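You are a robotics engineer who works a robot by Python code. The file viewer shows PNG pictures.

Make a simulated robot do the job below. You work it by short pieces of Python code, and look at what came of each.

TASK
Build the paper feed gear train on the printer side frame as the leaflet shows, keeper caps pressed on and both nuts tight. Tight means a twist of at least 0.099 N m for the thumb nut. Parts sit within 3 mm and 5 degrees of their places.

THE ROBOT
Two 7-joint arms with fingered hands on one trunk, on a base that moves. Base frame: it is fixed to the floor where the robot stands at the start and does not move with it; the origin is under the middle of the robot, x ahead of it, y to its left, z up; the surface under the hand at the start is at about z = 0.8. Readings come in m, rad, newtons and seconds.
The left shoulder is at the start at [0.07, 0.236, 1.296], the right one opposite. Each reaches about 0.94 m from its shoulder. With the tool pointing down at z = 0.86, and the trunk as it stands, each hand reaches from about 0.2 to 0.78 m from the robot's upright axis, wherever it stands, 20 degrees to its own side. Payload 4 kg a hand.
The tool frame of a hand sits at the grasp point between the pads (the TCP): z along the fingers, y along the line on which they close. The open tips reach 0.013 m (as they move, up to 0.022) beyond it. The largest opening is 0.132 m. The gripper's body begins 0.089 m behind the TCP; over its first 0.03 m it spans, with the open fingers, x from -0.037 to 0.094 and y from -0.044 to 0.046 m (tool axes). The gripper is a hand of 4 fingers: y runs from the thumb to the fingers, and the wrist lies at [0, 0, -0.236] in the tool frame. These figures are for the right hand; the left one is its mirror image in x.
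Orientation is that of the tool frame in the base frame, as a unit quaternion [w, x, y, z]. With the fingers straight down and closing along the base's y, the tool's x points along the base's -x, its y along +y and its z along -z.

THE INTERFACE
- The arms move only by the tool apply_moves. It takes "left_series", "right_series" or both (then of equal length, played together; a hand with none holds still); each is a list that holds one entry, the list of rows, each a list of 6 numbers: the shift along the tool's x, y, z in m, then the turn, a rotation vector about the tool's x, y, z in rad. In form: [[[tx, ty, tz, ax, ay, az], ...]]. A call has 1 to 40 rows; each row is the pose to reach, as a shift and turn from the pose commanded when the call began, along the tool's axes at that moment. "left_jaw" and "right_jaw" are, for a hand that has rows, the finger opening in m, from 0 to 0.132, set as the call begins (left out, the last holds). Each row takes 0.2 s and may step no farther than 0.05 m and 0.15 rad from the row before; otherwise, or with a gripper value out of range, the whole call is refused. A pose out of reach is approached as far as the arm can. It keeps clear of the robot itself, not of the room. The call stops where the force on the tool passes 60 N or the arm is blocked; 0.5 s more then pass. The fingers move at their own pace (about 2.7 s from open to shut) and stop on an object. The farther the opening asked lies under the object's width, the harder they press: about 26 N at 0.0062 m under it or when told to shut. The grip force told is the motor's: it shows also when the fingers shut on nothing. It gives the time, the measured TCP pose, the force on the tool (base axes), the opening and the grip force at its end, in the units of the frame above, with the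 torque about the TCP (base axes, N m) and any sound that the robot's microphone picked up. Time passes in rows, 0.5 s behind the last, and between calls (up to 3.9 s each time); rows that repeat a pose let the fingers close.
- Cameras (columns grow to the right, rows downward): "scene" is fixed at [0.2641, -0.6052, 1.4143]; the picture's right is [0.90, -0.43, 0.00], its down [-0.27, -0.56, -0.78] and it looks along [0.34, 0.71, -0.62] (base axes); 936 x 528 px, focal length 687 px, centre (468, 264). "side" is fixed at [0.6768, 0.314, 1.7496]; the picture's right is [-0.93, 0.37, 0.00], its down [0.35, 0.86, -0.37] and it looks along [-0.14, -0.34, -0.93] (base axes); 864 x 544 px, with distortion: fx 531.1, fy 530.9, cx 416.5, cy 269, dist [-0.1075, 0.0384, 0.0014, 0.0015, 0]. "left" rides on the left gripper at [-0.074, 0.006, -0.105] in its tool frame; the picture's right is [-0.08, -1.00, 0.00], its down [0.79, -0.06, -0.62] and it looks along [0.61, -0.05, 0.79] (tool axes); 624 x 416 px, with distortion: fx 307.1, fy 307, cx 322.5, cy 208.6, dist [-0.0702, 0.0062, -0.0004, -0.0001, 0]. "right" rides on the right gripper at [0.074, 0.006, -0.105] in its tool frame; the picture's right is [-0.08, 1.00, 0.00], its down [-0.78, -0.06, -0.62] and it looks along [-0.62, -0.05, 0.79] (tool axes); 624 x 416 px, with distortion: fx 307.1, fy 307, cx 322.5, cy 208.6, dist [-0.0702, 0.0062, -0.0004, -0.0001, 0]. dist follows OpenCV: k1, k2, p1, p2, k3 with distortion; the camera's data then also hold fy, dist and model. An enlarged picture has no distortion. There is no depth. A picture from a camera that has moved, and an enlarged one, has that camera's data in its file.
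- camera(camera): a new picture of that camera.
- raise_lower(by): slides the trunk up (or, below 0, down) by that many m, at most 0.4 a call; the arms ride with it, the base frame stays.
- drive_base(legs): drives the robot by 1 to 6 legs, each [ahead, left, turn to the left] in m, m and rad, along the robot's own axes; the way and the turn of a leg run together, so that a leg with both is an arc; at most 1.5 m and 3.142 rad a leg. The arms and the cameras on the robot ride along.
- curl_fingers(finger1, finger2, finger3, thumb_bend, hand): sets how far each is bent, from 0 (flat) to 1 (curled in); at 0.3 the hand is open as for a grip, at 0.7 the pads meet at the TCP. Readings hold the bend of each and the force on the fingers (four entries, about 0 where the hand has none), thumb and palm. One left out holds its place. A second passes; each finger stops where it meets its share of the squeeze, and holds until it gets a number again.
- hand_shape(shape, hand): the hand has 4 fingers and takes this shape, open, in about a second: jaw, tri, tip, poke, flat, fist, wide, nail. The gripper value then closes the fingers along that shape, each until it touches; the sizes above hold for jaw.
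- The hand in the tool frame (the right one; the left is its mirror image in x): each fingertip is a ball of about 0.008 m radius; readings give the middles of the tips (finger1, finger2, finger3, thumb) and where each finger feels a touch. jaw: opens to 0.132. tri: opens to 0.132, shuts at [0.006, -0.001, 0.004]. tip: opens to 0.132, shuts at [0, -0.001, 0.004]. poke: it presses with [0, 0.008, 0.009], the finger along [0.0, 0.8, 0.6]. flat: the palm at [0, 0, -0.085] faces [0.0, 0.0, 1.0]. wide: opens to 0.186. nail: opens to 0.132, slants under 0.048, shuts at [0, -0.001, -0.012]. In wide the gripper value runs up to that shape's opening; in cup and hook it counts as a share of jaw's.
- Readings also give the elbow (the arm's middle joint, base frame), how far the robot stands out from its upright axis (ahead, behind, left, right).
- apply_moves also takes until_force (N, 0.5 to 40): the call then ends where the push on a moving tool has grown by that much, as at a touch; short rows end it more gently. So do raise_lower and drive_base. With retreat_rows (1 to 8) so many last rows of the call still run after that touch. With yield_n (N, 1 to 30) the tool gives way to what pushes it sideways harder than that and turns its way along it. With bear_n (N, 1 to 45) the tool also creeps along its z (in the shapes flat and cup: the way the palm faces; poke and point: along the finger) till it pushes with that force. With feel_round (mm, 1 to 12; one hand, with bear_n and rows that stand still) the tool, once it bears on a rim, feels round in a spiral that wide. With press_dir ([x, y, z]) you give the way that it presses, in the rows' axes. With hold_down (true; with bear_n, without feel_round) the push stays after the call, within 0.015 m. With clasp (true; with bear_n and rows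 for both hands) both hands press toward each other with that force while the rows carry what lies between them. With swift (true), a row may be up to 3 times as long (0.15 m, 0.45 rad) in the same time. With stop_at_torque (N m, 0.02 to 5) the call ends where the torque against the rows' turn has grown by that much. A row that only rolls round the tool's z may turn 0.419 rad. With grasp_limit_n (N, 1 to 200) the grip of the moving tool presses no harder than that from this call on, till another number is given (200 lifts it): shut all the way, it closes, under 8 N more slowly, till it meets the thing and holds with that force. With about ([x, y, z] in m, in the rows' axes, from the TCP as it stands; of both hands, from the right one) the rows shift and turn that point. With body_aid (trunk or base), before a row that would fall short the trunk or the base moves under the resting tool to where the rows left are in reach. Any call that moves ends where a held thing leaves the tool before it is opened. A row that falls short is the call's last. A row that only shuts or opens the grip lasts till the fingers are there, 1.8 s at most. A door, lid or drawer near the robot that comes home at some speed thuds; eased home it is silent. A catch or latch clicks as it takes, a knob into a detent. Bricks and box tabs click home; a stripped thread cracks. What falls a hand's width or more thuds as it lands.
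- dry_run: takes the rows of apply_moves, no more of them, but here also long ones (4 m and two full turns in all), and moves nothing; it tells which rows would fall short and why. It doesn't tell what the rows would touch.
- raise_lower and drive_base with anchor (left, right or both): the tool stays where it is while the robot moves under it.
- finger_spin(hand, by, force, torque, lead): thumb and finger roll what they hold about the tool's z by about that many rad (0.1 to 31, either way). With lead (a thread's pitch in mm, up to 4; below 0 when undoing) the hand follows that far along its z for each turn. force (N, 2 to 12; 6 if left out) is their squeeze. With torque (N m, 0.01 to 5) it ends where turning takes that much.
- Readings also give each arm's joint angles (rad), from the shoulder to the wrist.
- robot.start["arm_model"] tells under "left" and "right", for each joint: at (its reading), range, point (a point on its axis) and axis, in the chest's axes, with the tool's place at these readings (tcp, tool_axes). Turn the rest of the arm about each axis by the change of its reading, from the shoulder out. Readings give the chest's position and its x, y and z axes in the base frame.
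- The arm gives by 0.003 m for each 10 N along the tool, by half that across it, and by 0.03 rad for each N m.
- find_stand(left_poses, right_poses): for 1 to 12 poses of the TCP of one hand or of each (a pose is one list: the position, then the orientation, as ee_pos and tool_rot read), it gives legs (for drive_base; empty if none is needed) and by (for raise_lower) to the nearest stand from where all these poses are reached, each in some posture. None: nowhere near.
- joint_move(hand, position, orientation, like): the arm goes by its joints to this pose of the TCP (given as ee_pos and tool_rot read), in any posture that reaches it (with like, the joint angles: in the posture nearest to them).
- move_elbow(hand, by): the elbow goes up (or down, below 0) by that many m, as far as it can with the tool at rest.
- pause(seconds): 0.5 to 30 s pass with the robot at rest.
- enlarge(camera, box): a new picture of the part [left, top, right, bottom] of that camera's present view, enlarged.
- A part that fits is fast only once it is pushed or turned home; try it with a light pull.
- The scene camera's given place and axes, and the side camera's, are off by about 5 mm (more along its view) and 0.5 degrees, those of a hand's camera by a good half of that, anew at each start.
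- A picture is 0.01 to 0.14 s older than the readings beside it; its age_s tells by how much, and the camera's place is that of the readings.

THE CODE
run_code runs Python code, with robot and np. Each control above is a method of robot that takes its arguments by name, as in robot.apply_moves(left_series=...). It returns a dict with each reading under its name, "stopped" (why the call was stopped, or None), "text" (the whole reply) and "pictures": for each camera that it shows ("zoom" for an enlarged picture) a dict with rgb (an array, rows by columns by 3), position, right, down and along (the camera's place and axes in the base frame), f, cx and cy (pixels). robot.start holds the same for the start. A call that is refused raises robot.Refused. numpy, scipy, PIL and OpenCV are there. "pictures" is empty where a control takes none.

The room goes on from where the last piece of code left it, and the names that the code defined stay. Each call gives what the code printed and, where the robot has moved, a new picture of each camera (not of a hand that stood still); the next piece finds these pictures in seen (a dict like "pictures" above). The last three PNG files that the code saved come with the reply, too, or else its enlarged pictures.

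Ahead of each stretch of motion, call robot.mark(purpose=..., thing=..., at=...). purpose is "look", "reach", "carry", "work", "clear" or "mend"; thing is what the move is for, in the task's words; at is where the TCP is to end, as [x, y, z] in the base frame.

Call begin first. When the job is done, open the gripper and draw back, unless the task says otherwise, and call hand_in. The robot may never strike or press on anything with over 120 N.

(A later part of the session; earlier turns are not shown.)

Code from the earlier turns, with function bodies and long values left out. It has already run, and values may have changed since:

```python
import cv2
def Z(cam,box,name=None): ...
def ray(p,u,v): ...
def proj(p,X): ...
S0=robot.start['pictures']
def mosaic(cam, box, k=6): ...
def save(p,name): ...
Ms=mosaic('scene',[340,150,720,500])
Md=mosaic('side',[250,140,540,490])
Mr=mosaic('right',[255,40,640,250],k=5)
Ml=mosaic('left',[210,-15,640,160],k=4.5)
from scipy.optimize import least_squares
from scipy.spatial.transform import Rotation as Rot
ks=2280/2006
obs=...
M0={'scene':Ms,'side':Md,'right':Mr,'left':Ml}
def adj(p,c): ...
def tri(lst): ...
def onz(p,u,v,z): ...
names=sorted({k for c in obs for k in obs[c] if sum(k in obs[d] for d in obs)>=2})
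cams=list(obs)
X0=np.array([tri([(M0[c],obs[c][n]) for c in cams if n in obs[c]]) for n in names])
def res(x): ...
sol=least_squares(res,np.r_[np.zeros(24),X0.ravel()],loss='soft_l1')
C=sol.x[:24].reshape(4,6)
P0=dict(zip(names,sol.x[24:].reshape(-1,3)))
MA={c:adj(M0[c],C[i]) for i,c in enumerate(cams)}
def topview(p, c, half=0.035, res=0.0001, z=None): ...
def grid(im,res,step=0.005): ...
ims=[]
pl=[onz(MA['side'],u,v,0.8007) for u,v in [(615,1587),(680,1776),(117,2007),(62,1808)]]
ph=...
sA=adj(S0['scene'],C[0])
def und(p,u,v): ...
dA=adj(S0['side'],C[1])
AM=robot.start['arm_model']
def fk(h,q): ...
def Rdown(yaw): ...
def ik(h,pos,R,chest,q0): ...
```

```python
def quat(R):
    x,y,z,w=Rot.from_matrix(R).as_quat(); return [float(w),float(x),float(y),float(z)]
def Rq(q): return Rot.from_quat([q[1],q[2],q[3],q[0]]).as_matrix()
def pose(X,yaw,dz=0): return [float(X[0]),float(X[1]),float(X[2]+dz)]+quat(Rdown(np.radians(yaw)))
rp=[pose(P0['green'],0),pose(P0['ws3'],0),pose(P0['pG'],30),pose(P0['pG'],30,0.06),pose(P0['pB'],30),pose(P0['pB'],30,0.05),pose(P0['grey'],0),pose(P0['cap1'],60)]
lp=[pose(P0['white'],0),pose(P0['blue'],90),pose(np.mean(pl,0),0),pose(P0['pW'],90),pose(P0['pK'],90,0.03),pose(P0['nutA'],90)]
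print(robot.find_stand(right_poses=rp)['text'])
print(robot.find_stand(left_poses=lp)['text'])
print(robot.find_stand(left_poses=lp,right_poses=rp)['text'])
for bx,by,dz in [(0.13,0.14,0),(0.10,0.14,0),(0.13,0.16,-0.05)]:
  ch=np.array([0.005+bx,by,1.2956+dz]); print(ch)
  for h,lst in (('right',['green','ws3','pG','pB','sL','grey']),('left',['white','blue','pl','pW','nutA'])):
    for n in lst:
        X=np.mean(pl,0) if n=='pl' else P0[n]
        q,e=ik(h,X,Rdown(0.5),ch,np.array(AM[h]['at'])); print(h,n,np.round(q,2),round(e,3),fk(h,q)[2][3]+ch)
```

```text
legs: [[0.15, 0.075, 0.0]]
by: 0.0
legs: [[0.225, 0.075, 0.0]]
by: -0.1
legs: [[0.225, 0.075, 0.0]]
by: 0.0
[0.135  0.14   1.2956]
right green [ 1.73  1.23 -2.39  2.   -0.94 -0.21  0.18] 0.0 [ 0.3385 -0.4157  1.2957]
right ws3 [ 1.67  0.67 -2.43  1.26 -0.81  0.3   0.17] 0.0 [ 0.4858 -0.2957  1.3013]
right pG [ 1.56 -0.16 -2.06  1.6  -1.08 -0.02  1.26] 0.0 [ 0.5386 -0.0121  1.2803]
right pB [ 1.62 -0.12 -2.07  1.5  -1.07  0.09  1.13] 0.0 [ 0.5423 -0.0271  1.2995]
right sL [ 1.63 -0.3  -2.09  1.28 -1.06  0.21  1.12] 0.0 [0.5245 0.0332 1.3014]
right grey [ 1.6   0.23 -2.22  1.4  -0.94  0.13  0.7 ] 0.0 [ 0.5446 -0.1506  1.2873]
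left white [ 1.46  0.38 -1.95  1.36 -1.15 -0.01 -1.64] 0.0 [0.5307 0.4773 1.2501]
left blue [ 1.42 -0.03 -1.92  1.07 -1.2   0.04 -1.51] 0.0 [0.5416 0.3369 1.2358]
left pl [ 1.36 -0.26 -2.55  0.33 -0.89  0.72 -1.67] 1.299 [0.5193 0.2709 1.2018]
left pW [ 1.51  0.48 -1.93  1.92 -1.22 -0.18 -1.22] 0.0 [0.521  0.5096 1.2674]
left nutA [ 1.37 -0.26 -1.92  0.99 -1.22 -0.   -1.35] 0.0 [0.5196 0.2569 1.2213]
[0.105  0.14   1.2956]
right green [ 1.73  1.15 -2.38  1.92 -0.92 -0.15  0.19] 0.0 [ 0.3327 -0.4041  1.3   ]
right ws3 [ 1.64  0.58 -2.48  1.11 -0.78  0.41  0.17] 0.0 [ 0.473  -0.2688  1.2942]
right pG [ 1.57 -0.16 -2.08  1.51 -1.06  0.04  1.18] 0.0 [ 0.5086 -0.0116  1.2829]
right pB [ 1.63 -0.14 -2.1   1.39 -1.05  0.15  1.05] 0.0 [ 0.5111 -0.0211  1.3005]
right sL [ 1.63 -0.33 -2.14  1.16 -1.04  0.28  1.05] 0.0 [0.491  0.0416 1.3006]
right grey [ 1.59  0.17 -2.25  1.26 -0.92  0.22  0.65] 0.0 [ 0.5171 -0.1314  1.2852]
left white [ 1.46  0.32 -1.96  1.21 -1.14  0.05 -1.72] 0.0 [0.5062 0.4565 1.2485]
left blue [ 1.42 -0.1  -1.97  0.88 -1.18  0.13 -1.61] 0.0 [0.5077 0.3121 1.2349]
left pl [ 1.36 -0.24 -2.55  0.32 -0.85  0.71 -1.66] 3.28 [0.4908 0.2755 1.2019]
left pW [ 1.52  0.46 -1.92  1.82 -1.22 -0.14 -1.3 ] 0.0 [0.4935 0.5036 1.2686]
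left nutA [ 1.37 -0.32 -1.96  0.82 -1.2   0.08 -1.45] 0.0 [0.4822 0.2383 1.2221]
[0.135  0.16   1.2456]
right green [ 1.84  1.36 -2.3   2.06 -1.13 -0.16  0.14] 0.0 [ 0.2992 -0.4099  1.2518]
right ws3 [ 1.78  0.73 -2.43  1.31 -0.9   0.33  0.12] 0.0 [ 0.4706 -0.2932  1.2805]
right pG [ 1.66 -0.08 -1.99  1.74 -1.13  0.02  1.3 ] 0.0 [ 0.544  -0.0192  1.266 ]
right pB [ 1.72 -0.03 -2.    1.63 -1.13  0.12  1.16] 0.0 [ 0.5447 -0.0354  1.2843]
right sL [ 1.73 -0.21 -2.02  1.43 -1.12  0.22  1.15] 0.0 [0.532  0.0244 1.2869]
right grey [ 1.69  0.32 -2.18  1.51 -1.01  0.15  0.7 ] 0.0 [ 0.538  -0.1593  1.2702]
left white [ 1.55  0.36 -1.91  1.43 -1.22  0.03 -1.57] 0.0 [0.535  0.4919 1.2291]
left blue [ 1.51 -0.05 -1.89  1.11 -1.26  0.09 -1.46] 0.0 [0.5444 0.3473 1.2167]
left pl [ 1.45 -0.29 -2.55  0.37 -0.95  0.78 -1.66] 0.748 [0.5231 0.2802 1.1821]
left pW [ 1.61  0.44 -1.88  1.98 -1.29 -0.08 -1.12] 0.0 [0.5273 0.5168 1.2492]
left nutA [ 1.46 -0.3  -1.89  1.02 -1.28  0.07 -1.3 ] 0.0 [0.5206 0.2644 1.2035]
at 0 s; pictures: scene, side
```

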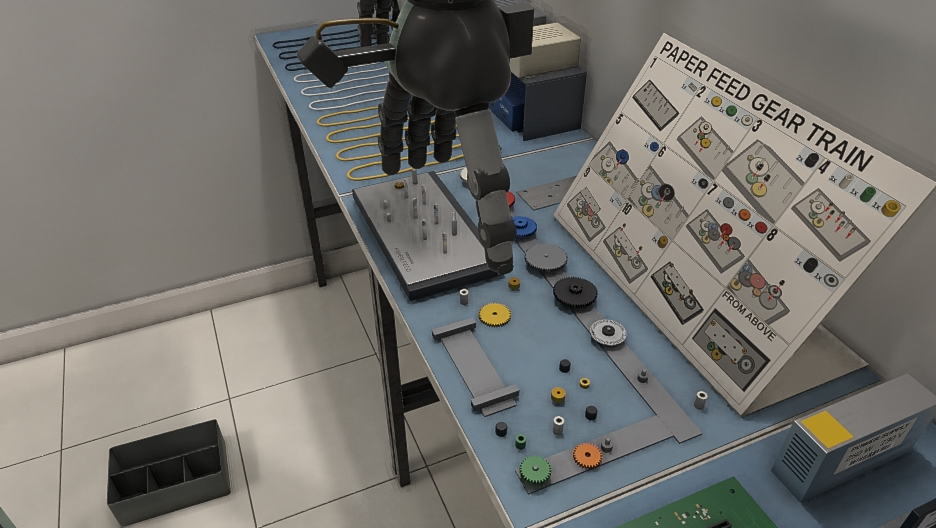

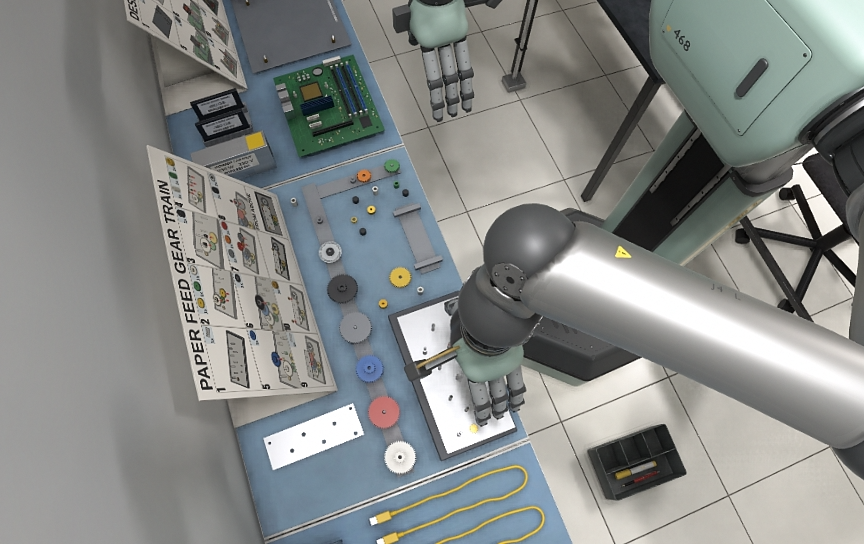

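```python
ST=dict(robot.start)
def upd(r,show=True,h=None):
    global ST
    ST.update({k:v for k,v in r.items() if k!='pictures'})
    if show:
        for hh in ([h] if h else ['left','right']):
            if hh+'_ee_pos' in r:
                print(hh,'pos',np.array(r[hh+'_ee_pos']),'yaw %.1f'%yawof(Rq(r[hh+'_tool_rot'])),'tilt',np.round(np.degrees(Rq(r[hh+'_tool_rot'])[:2,2]),2),'F',r.get(hh+'_contact_force'),'T',r.get(hh+'_ft_torque'),'open',r.get(hh+'_opening'),'grip',r.get(hh+'_gripper_force'),'ff',r.get(hh+'_finger forces'))
        print('  t',r.get('clock'),'stopped:',r.get('stopped'))
    return r
def yawof(R): return np.degrees(np.arctan2(-R[0,1],R[1,1]))
def cur(h): return np.array(ST[h+'_ee_pos'],float),Rq(ST[h+'_tool_rot'])
robot.mark(purpose='reach',thing='yellow gear',at=[0.573,-0.026,0.80])
r=upd(robot.drive_base(legs=[[0.21,0.09,0.0]])); print(r['text'])
r=upd(robot.hand_shape(shape='nail',hand='right')); print(r['text'])
```

```text
left pos [0.762  0.2958 1.0629] yaw -0.2 tilt [-0.11  0.11] F [-1.0, 0.1, 0.1] T [-0.03, -0.03, 0.02] open 0.132 grip 0.0 ff [0.0, 0.1, 0.0, 0.0, 0.0, 0.0]
right pos [ 0.6503 -0.1136  1.1226] yaw -0.1 tilt [-0.11  0.  ] F [0.0, -0.4, 0.6] T [0.04, 0.03, 0.0] open 0.1318 grip 0.1 ff [0.0, 0.0, 0.1, 0.0, 0.0, 0.0]
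  t 2.5 stopped: None
clock: 2.5
left_ee_pos: [0.762, 0.2958, 1.0629]
left_tool_rot: [-0.001, 0.002, 1.0, 0.001]
left_contact_force: [-1.0, 0.1, 0.1]
left_ft_torque: [-0.03, -0.03, 0.02]
left_opening: 0.132
left_gripper_force: 0.0
left_shape: jaw
left_bend: [0.3, 0.3, 0.3, 0.3]
left_finger forces: [0.0, 0.1, 0.0, 0.0, 0.0, 0.0]
left_fingertips: [[-0.0231, 0.0736, 0.0052], [0.0005, 0.0738, 0.0054], [0.0221, 0.0737, 0.0052], [0.0, -0.0754, 0.0037]]
left_joint angles: [1.958, 0.623, -1.89, 1.684, -1.449, 0.298, -2.112]
left_elbow: [0.5636, 0.502, 1.4]
right_ee_pos: [0.6503, -0.1136, 1.1226]
right_tool_rot: [-0.001, 0.001, 1.0, 0.0]
right_contact_force: [0.0, -0.4, 0.6]
right_ft_torque: [0.04, 0.03, 0.0]
right_opening: 0.1318
right_gripper_force: 0.1
right_shape: jaw
right_bend: [0.3, 0.3, 0.3, 0.3]
right_finger forces: [0.0, 0.0, 0.1, 0.0, 0.0, 0.0]
right_fingertips: [[0.023, 0.074, 0.0054], [-0.0002, 0.0742, 0.0053], [-0.0231, 0.0749, 0.0044], [0.0, -0.0747, 0.0038]]
right_joint angles: [2.189, 0.763, -1.862, 2.133, -1.461, 0.447, 1.33]
right_elbow: [0.5021, -0.3658, 1.4475]
trunk travel left (down, up): [-0.775, 0.165]
robot x, y, heading: [0.2105, 0.089, -0.006]
stands out: [0.654, 0.288, 0.493, 0.528]
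chest position: [0.2152, 0.0892, 1.2958]
chest axes: [[1.0, -0.0032, -0.0039], [0.0032, 1.0, -0.0001], [0.0039, 0.0001, 1.0]]
left pos [0.7618 0.2955 1.0632] yaw -0.2 tilt [0.   0.11] F [0.3, -0.6, -0.5] T [-0.01, 0.0, -0.01] open 0.132 grip 0.0 ff [0.1, 0.0, 0.1, 0.0, 0.0, 0.0]
right pos [ 0.65   -0.114   1.1227] yaw -0.1 tilt [-0.11  0.  ] F [-0.1, 0.0, -1.1] T [0.0, 0.03, -0.01] open 0.1319 grip 0.0 ff [0.0, 0.1, 0.0, 0.0, 0.0, 0.1]
  t 3.4 stopped: None
clock: 3.4
left_ee_pos: [0.7618, 0.2955, 1.0632]
left_tool_rot: [0.0, 0.002, 1.0, 0.001]
left_contact_force: [0.3, -0.6, -0.5]
left_ft_torque: [-0.01, 0.0, -0.01]
left_opening: 0.132
left_gripper_force: 0.0
left_shape: jaw
left_bend: [0.3, 0.3, 0.3, 0.3]
left_finger forces: [0.1, 0.0, 0.1, 0.0, 0.0, 0.0]
left_fingertips: [[-0.0231, 0.0736, 0.0052], [0.0005, 0.0738, 0.0054], [0.0221, 0.0737, 0.0052], [0.0, -0.0754, 0.0037]]
left_joint angles: [1.958, 0.623, -1.89, 1.684, -1.449, 0.298, -2.114]
left_elbow: [0.5636, 0.502, 1.4]
right_ee_pos: [0.65, -0.114, 1.1227]
right_tool_rot: [-0.001, 0.001, 1.0, 0.0]
right_contact_force: [-0.1, 0.0, -1.1]
right_ft_torque: [0.0, 0.03, -0.01]
right_opening: 0.1319
right_gripper_force: 0.0
right_shape: nail
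right_bend: [0.04, 0.3, 0.04, 0.25]
right_finger forces: [0.0, 0.1, 0.0, 0.0, 0.0, 0.1]
right_fingertips: [[0.0229, 0.1005, -0.0098], [-0.0002, 0.0742, 0.0053], [-0.0221, 0.1003, -0.0097], [0.0002, -0.0755, 0.0043]]
right_joint angles: [2.189, 0.763, -1.864, 2.133, -1.461, 0.447, 1.33]
right_elbow: [0.5029, -0.3663, 1.4439]
trunk travel left (down, up): [-0.775, 0.165]
robot x, y, heading: [0.2104, 0.089, -0.006]
stands out: [0.653, 0.288, 0.492, 0.528]
chest position: [0.2147, 0.0888, 1.2958]
chest axes: [[1.0, -0.0033, -0.0036], [0.0033, 1.0, 0.0001], [0.0036, -0.0001, 1.0]]
at 3 s; pictures: scene, right, left, side
```

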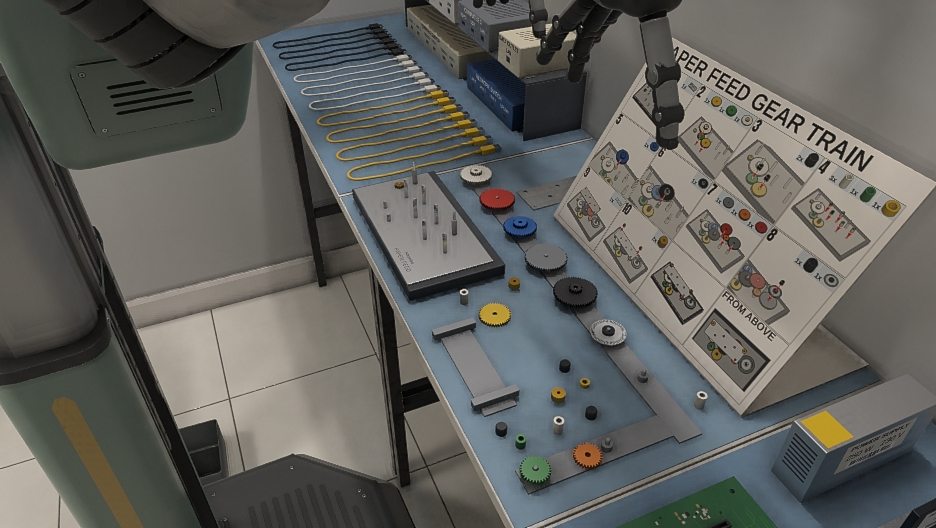

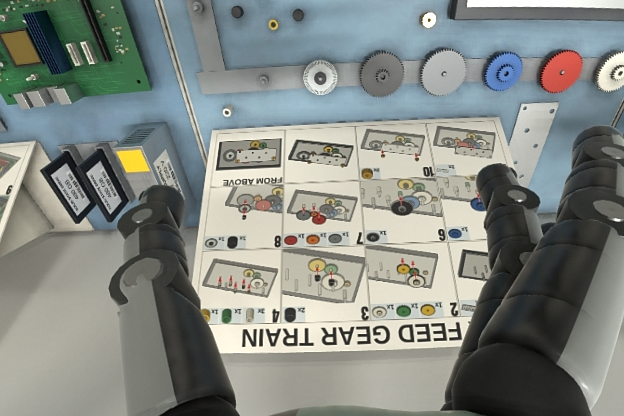

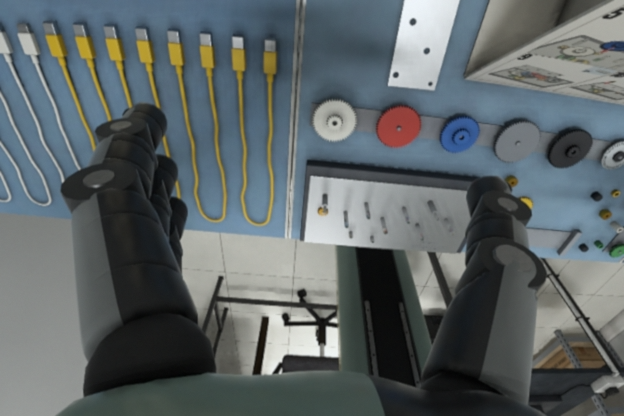

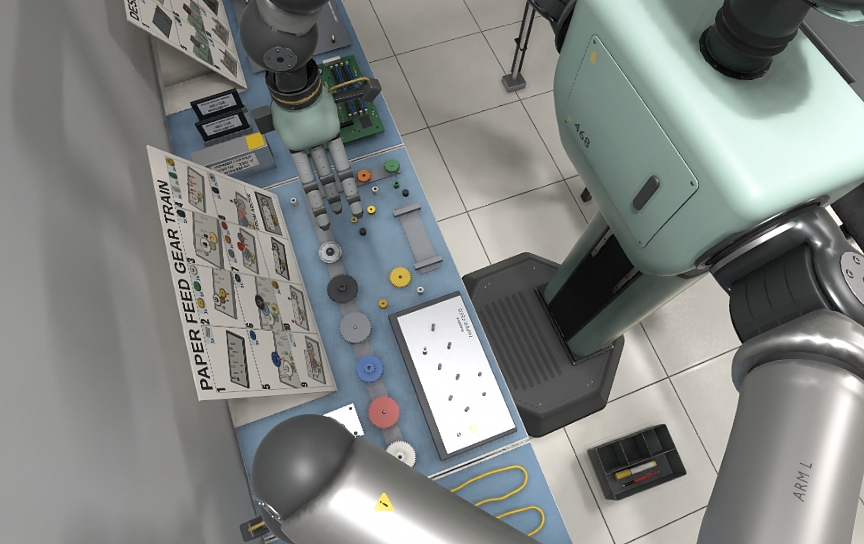

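```python
from scipy.ndimage import map_coordinates, gaussian_filter
def Rcam(p):
    R=np.stack([p['right'],p['down'],p['along']],1).astype(float)
    U,_,Vt=np.linalg.svd(R); return U@Vt
def cadj(p,c):
    q=dict(p); R=Rcam(p); q['position']=np.array(p['position'],float)+R@c[:3]
    R=R@Rot.from_rotvec(c[3:6]).as_matrix()
    q['right'],q['down'],q['along']=R[:,0],R[:,1],R[:,2]; return q
CAL={}
for i,c in enumerate(cams):
    R=Rcam(M0[c]); CAL[c]=np.r_[R.T@C[i,:3],R.T@C[i,3:]]
BASE={}
def snap(cam):
    BASE[cam]=robot.camera(camera=cam)['pictures'][cam]; return BASE[cam]
def projd(p,X):
    X=np.asarray(X,float)-p['position']; z=X@p['along']; x=X@p['right']/z; y=X@p['down']/z
    if 'dist' in p:
        k1,k2,p1,p2,k3=p['dist']; r2=x*x+y*y; g=1+k1*r2+k2*r2*r2
        x,y=x*g+2*p1*x*y+p2*(r2+2*x*x),y*g+p1*(r2+2*y*y)+2*p2*x*y
    return np.array([p['cx']+p['f']*x,p['cy']+p.get('fy',p['f'])*y]),z
def look(cam,X,half=0.012):
    b=cadj(BASE[cam],CAL[cam]); (u,v),z=projd(b,X); h,w=b['rgb'].shape[:2]
    if z<0.02 or not(2<u<w-2 and 2<v<h-2): return None
    hh=max(h/12,half*b['f']/z*1.1); hh=min(hh,h/2); hw=hh*w/h
    u=np.clip(u,hw,w-hw); v=np.clip(v,hh,h-hh)
    raw=Z(cam,[float(u-hw),float(v-hh),float(u+hw),float(v+hh)])
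    q=cadj(raw,CAL[cam]); q['raw']={k:raw[k] for k in raw if k!='rgb'}; q['cam']=cam
    return q
def circ(p,X,r,search=0.003,arc=None,pol=0):
    # centre of a circle of radius r in the plane z=X[2]; pol +1: brighter outside, -1: brighter inside, 0: any colour step
    im=p['rgb'].astype(np.float32)
    sc=np.linalg.norm(np.array(X)-p['position'])/p['f']
    im=cv2.GaussianBlur(im,(0,0),1.0)
    th=np.linspace(0,2*np.pi,72,endpoint=False) if arc is None else np.radians(np.concatenate([np.linspace(a,b,max(4,int((b-a)/5))) for a,b in arc]))
    e=np.stack([np.cos(th),np.sin(th),0*th],1); d=max(1.5*sc,0.00015)
    def score(cs,r):
        o=[]
        for rr in (r-d,r+d):
            uv=proj(p,cs[:,None,:]+rr*e[None]).astype(np.float32)
            o.append(cv2.remap(im,uv[...,0],uv[...,1],cv2.INTER_LINEAR))
        g=o[1]-o[0]
        s=np.linalg.norm(g,axis=-1) if pol==0 else np.maximum(pol*g.sum(-1)/1.73,0)
        return np.sqrt(s+1).mean(1)
    c=np.array(X,float)
    for rng,st in ((search,max(search/30,0.0001)),(0.0003,0.00003)):
        a=np.arange(-rng,rng+1e-9,st); gx,gy=np.meshgrid(a,a)
        cs=c+np.stack([gx.ravel(),gy.ravel(),0*gx.ravel()],1)
        s=score(cs,r); c=cs[np.argmax(s)]
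    return c,float(s.max())
def tile(p,c,r,label,half=None,n=300):
    half=half or max(2.2*r,0.007)
    im=topview(p,c,half,2*half/n).copy()
    for t in np.linspace(0,2*np.pi,24,endpoint=False):
        cv2.circle(im,(int(round(n/2-0.5+r/half*n/2*np.cos(t))),int(round(n/2-0.5+r/half*n/2*np.sin(t)))),1,(255,0,255),-1)
    cv2.putText(im,label,(3,16),0,0.55,(255,40,40),2); return im
def sheet(ims,name='a.png',cols=6):
    ims=list(ims); 
    while len(ims)%cols and len(ims)>cols: ims.append(np.zeros_like(ims[0]))
    save(np.vstack([np.hstack(ims[i:i+cols]) for i in range(0,len(ims),cols)]),name)
W={k:np.array(v) for k,v in P0.items()}
for k in 'abcdefg': W['h'+k]=ph[k]
for k in ('h1','h2','h3','h4'): W.pop(k)
RAD={k:0.00322 for k in ['yellow','green','white','blue','black','red','orange','grey','ws1','ws2','ws3','gs','ys']}
RAD.update(nutA=0.0022,nutB=0.0022,ha=0.0027,hg=0.0027,hb=0.0036,hc=0.0036,hd=0.0036,he=0.0036,hf=0.0036)
VIEWS=[]
def observe(cam,names,search=0.003,tag=None,tiles=None):
    snap(cam); v=dict(cam=cam,obs={},tag=tag)
    for n in names:
        p=look(cam,W[n])
        if p is None: continue
        c,s=circ(p,W[n],RAD[n],search)
        uv=proj(p,c); raw=p['raw']
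        v['obs'][n]=((uv[0]-raw['cx'])/raw['f'],(uv[1]-raw['cy'])/raw['f']); v['pose']=raw
        print(cam,n,np.round((c-W[n])[:2]*1000,2),round(s,1),end=' | ')
        if tiles is not None: tiles.append(tile(p,c,RAD[n],cam+' '+n))
    print(); return v
T=[]
v1=observe('scene',[n for n in RAD if n not in('he','hf','hg')],0.001,tiles=T)
v2=observe('side',[n for n in RAD if n[0]!='h'],0.001,tiles=T)
sheet(T,'a.png',7); T=[]
v3=observe('right',['black','grey','blue','red','white','ws3','ys','nutA','ha','hb','hc','hd','he'],0.005,tiles=T)
v4=observe('left',['black','grey','blue','red','white','ys','nutB','nutA','ws2','gs','ha','hb','hc','hd'],0.005,tiles=T)
sheet(T,'b.png',7)
```

```text
scene yellow [-0.1  0. ] 12.1 | scene green [-0.1   0.07] 9.0 | scene white [-0.03  0.43] 11.4 | scene blue [-0.2  0.1] 9.9 | scene black [0.  0.2] 7.4 | scene red [-0.13 -0.07] 7.2 | scene orange [-0.1   0.07] 10.2 | scene grey [-0.34 -0.34] 7.4 | scene ws1 [-0.03  0.17] 13.8 | scene ws2 [-0.07  0.16] 13.5 | scene ws3 [-0.1   0.17] 13.6 | scene gs [-0.07  0.  ] 11.3 | scene ys [-0.07  0.13] 10.5 | scene nutA [-0.07  0.1 ] 8.7 | scene nutB [-0.07  0.07] 11.5 | scene ha [-0.17 -0.07] 7.9 | scene hb [-0.27 -0.03] 7.9 | scene hc [-0.23 -0.1 ] 8.7 | scene hd [-0.33 -0.1 ] 7.5 | 
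side yellow [ 0.07 -0.17] 12.3 | side green [ 0.1  -0.07] 7.8 | side white [-0.07 -0.1 ] 13.4 | side blue [-0.07 -0.17] 10.3 | side black [-0.03 -0.3 ] 6.3 | side red [ 0.13 -0.16] 8.6 | side orange [ 0.   -0.34] 11.0 | side grey [ 0.1  -0.23] 10.1 | side ws1 [ 0.17 -0.17] 14.0 | side ws2 [-0.03 -0.23] 14.5 | side ws3 [ 0.03 -0.1 ] 14.5 | side gs [ 0.16 -0.33] 11.5 | side ys [ 0.03 -0.4 ] 11.8 | side nutA [ 0.1  -0.17] 11.0 | side nutB [ 0.14 -0.27] 15.0 | 
right black [-0.7  -1.97] 9.2 | right grey [-0.7  -1.97] 11.4 | right blue [-0.77 -2.06] 11.7 | right red [-0.7  -2.41] 10.5 | right white [-0.71 -2.26] 15.0 | right ws3 [-0.53 -1.83] 15.0 | right ys [-0.7  -1.83] 13.1 | right nutA [-0.58 -1.91] 17.2 | right ha [-0.76 -2.23] 14.5 | right hb [-0.86 -2.27] 13.5 | right hc [-0.83 -2.27] 13.3 | right hd [-0.89 -2.26] 12.2 | right he [-1.06 -2.  ] 10.9 | 
left black [-2.2  -2.27] 7.5 | left grey [-1.67 -1.17] 8.2 | left blue [-1.77 -1.14] 9.7 | left red [-1.33 -0.56] 8.7 | left white [-1.53 -0.33] 13.4 | left ys [-2.47 -2.23] 11.4 | left nutB [-2.53 -2.11] 9.2 | left nutA [-2.03 -1.36] 8.3 | left ws2 [-2.73 -2.23] 13.9 | left gs [-2.8  -2.11] 10.6 | left ha [-1.14 -0.64] 14.4 | left hb [-1.17 -0.47] 14.9 | left hc [-1.06 -0.73] 14.3 | left hd [-0.91 -0.56] 14.7 |
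at 3 s; pictures: none, as the robot has not moved
```

View /workdir/runs/start0/a.png

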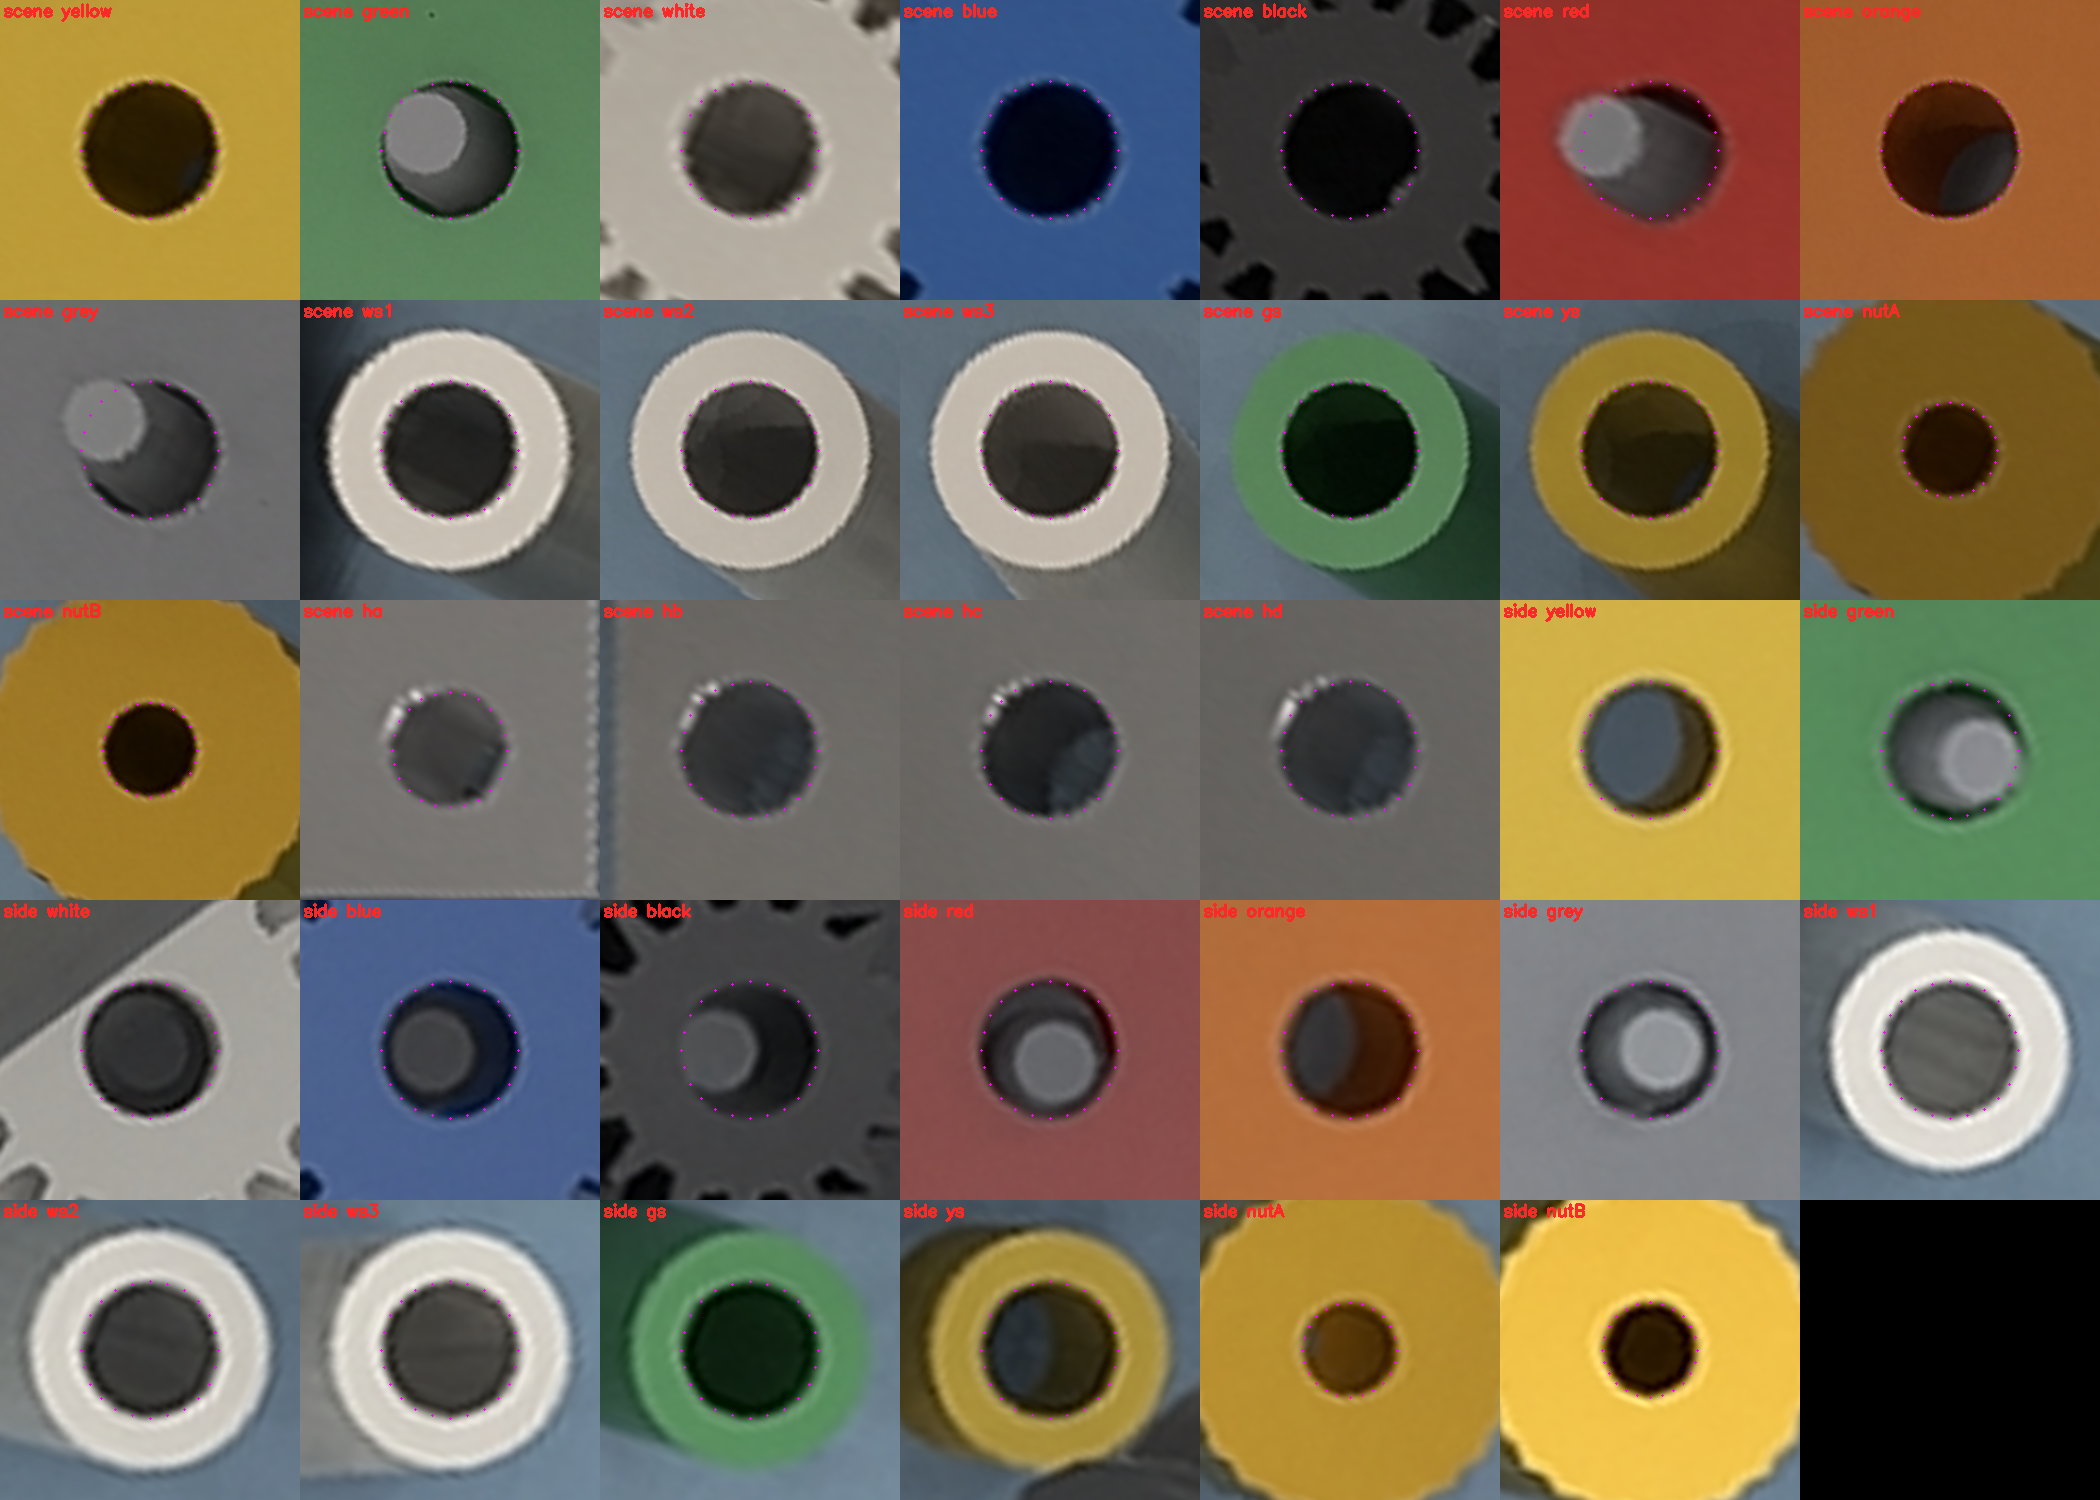

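View /workdir/runs/start0/b.png

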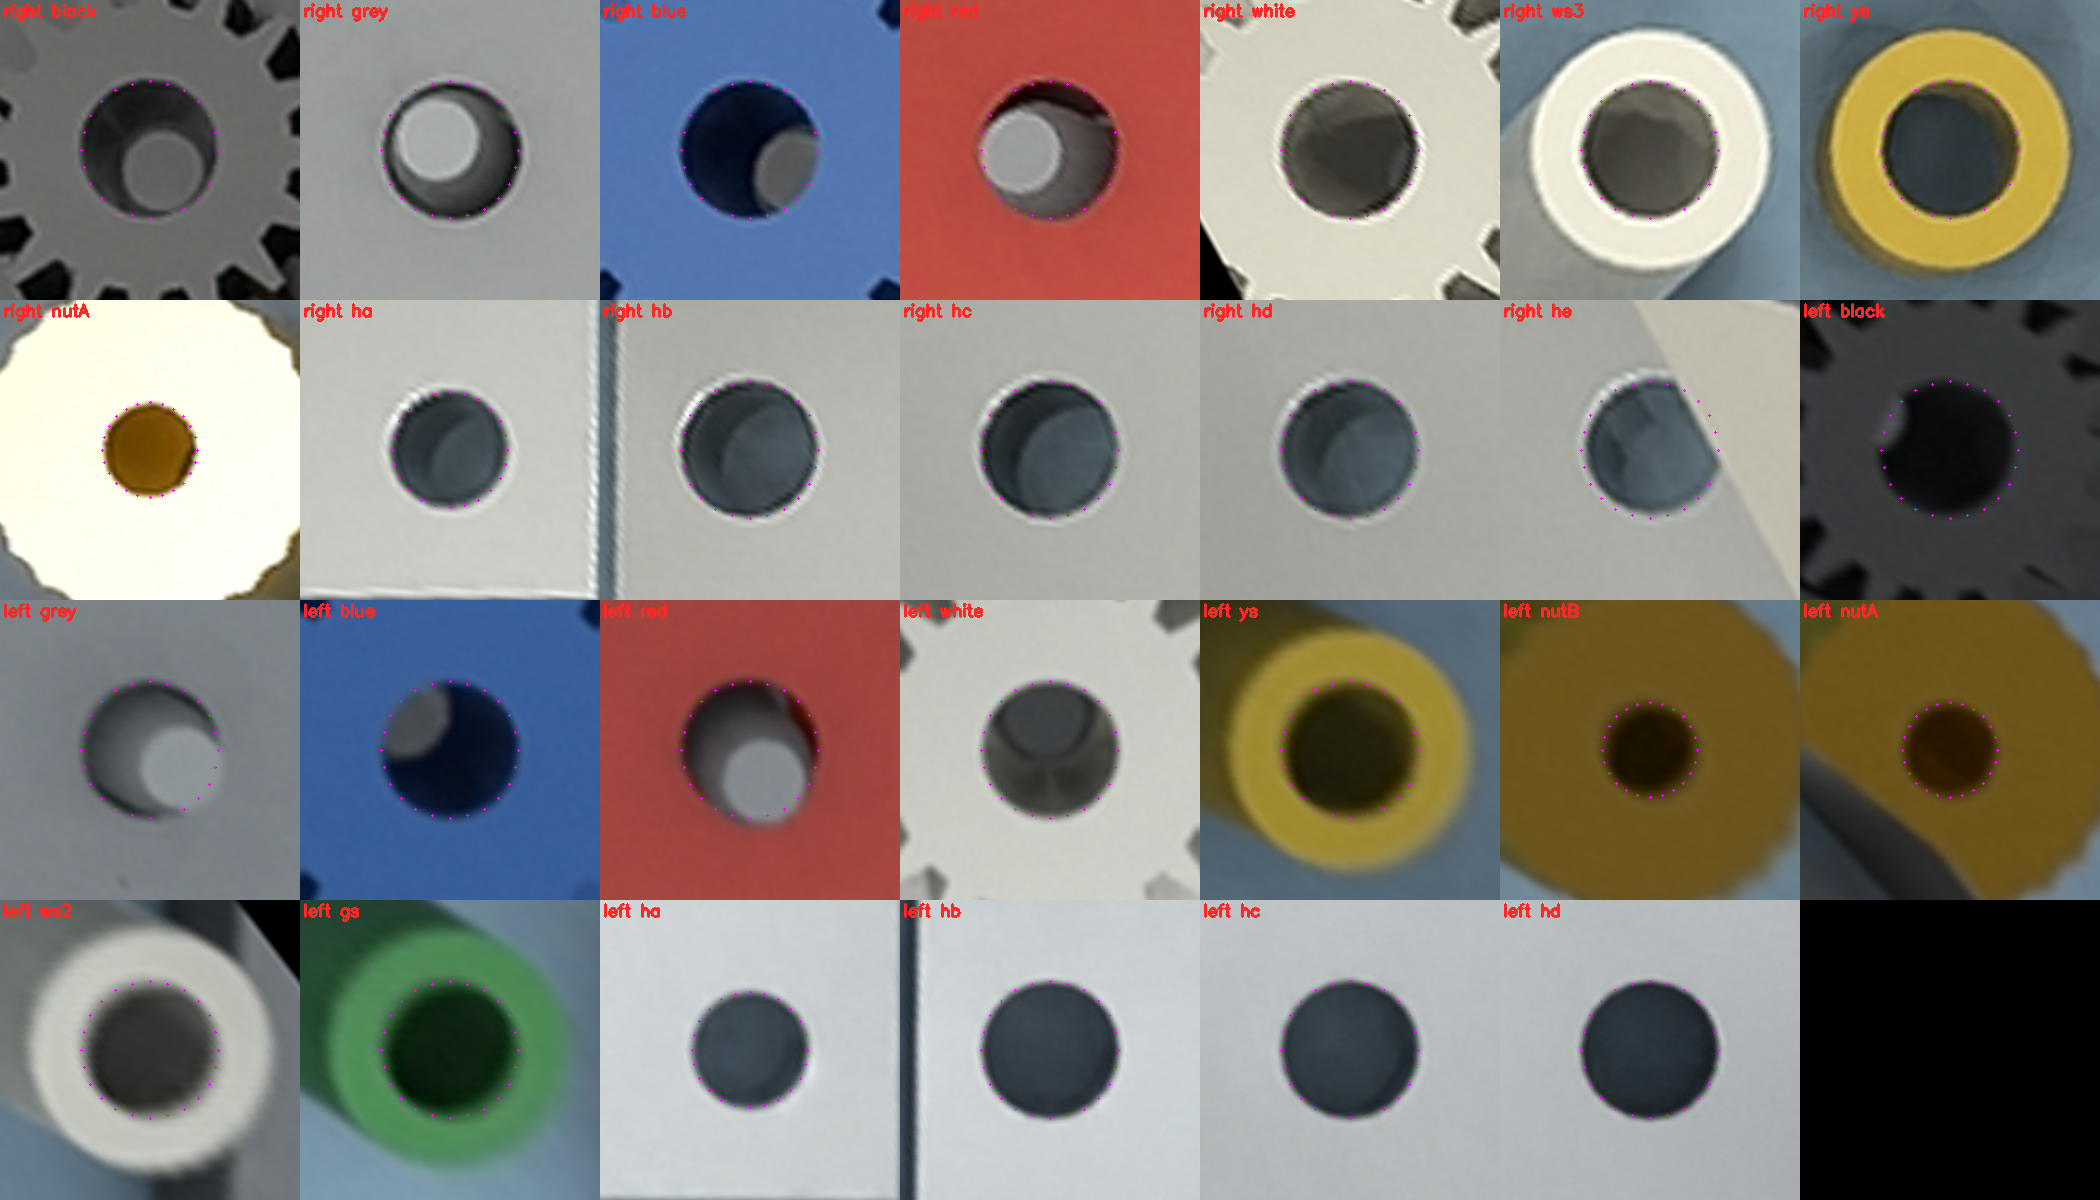

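```python
PINS=['pG','pY','pW','pB','pK','pR','pO','pE','sL','sR']
T=[]
for cam in ('side','scene','left'):
    for n in PINS:
        p=look(cam,W[n]); 
        T.append(tile(p,W[n],0.002 if n[0]=='p' else 0.0015,cam+' '+n,half=0.006,n=200))
sheet(T,'a.png',10)
Ms2=mosaic('scene',[345,150,545,305]); save(Ms2,'b.png')
```

```text
at 3 s; pictures: a.png, b.png
```

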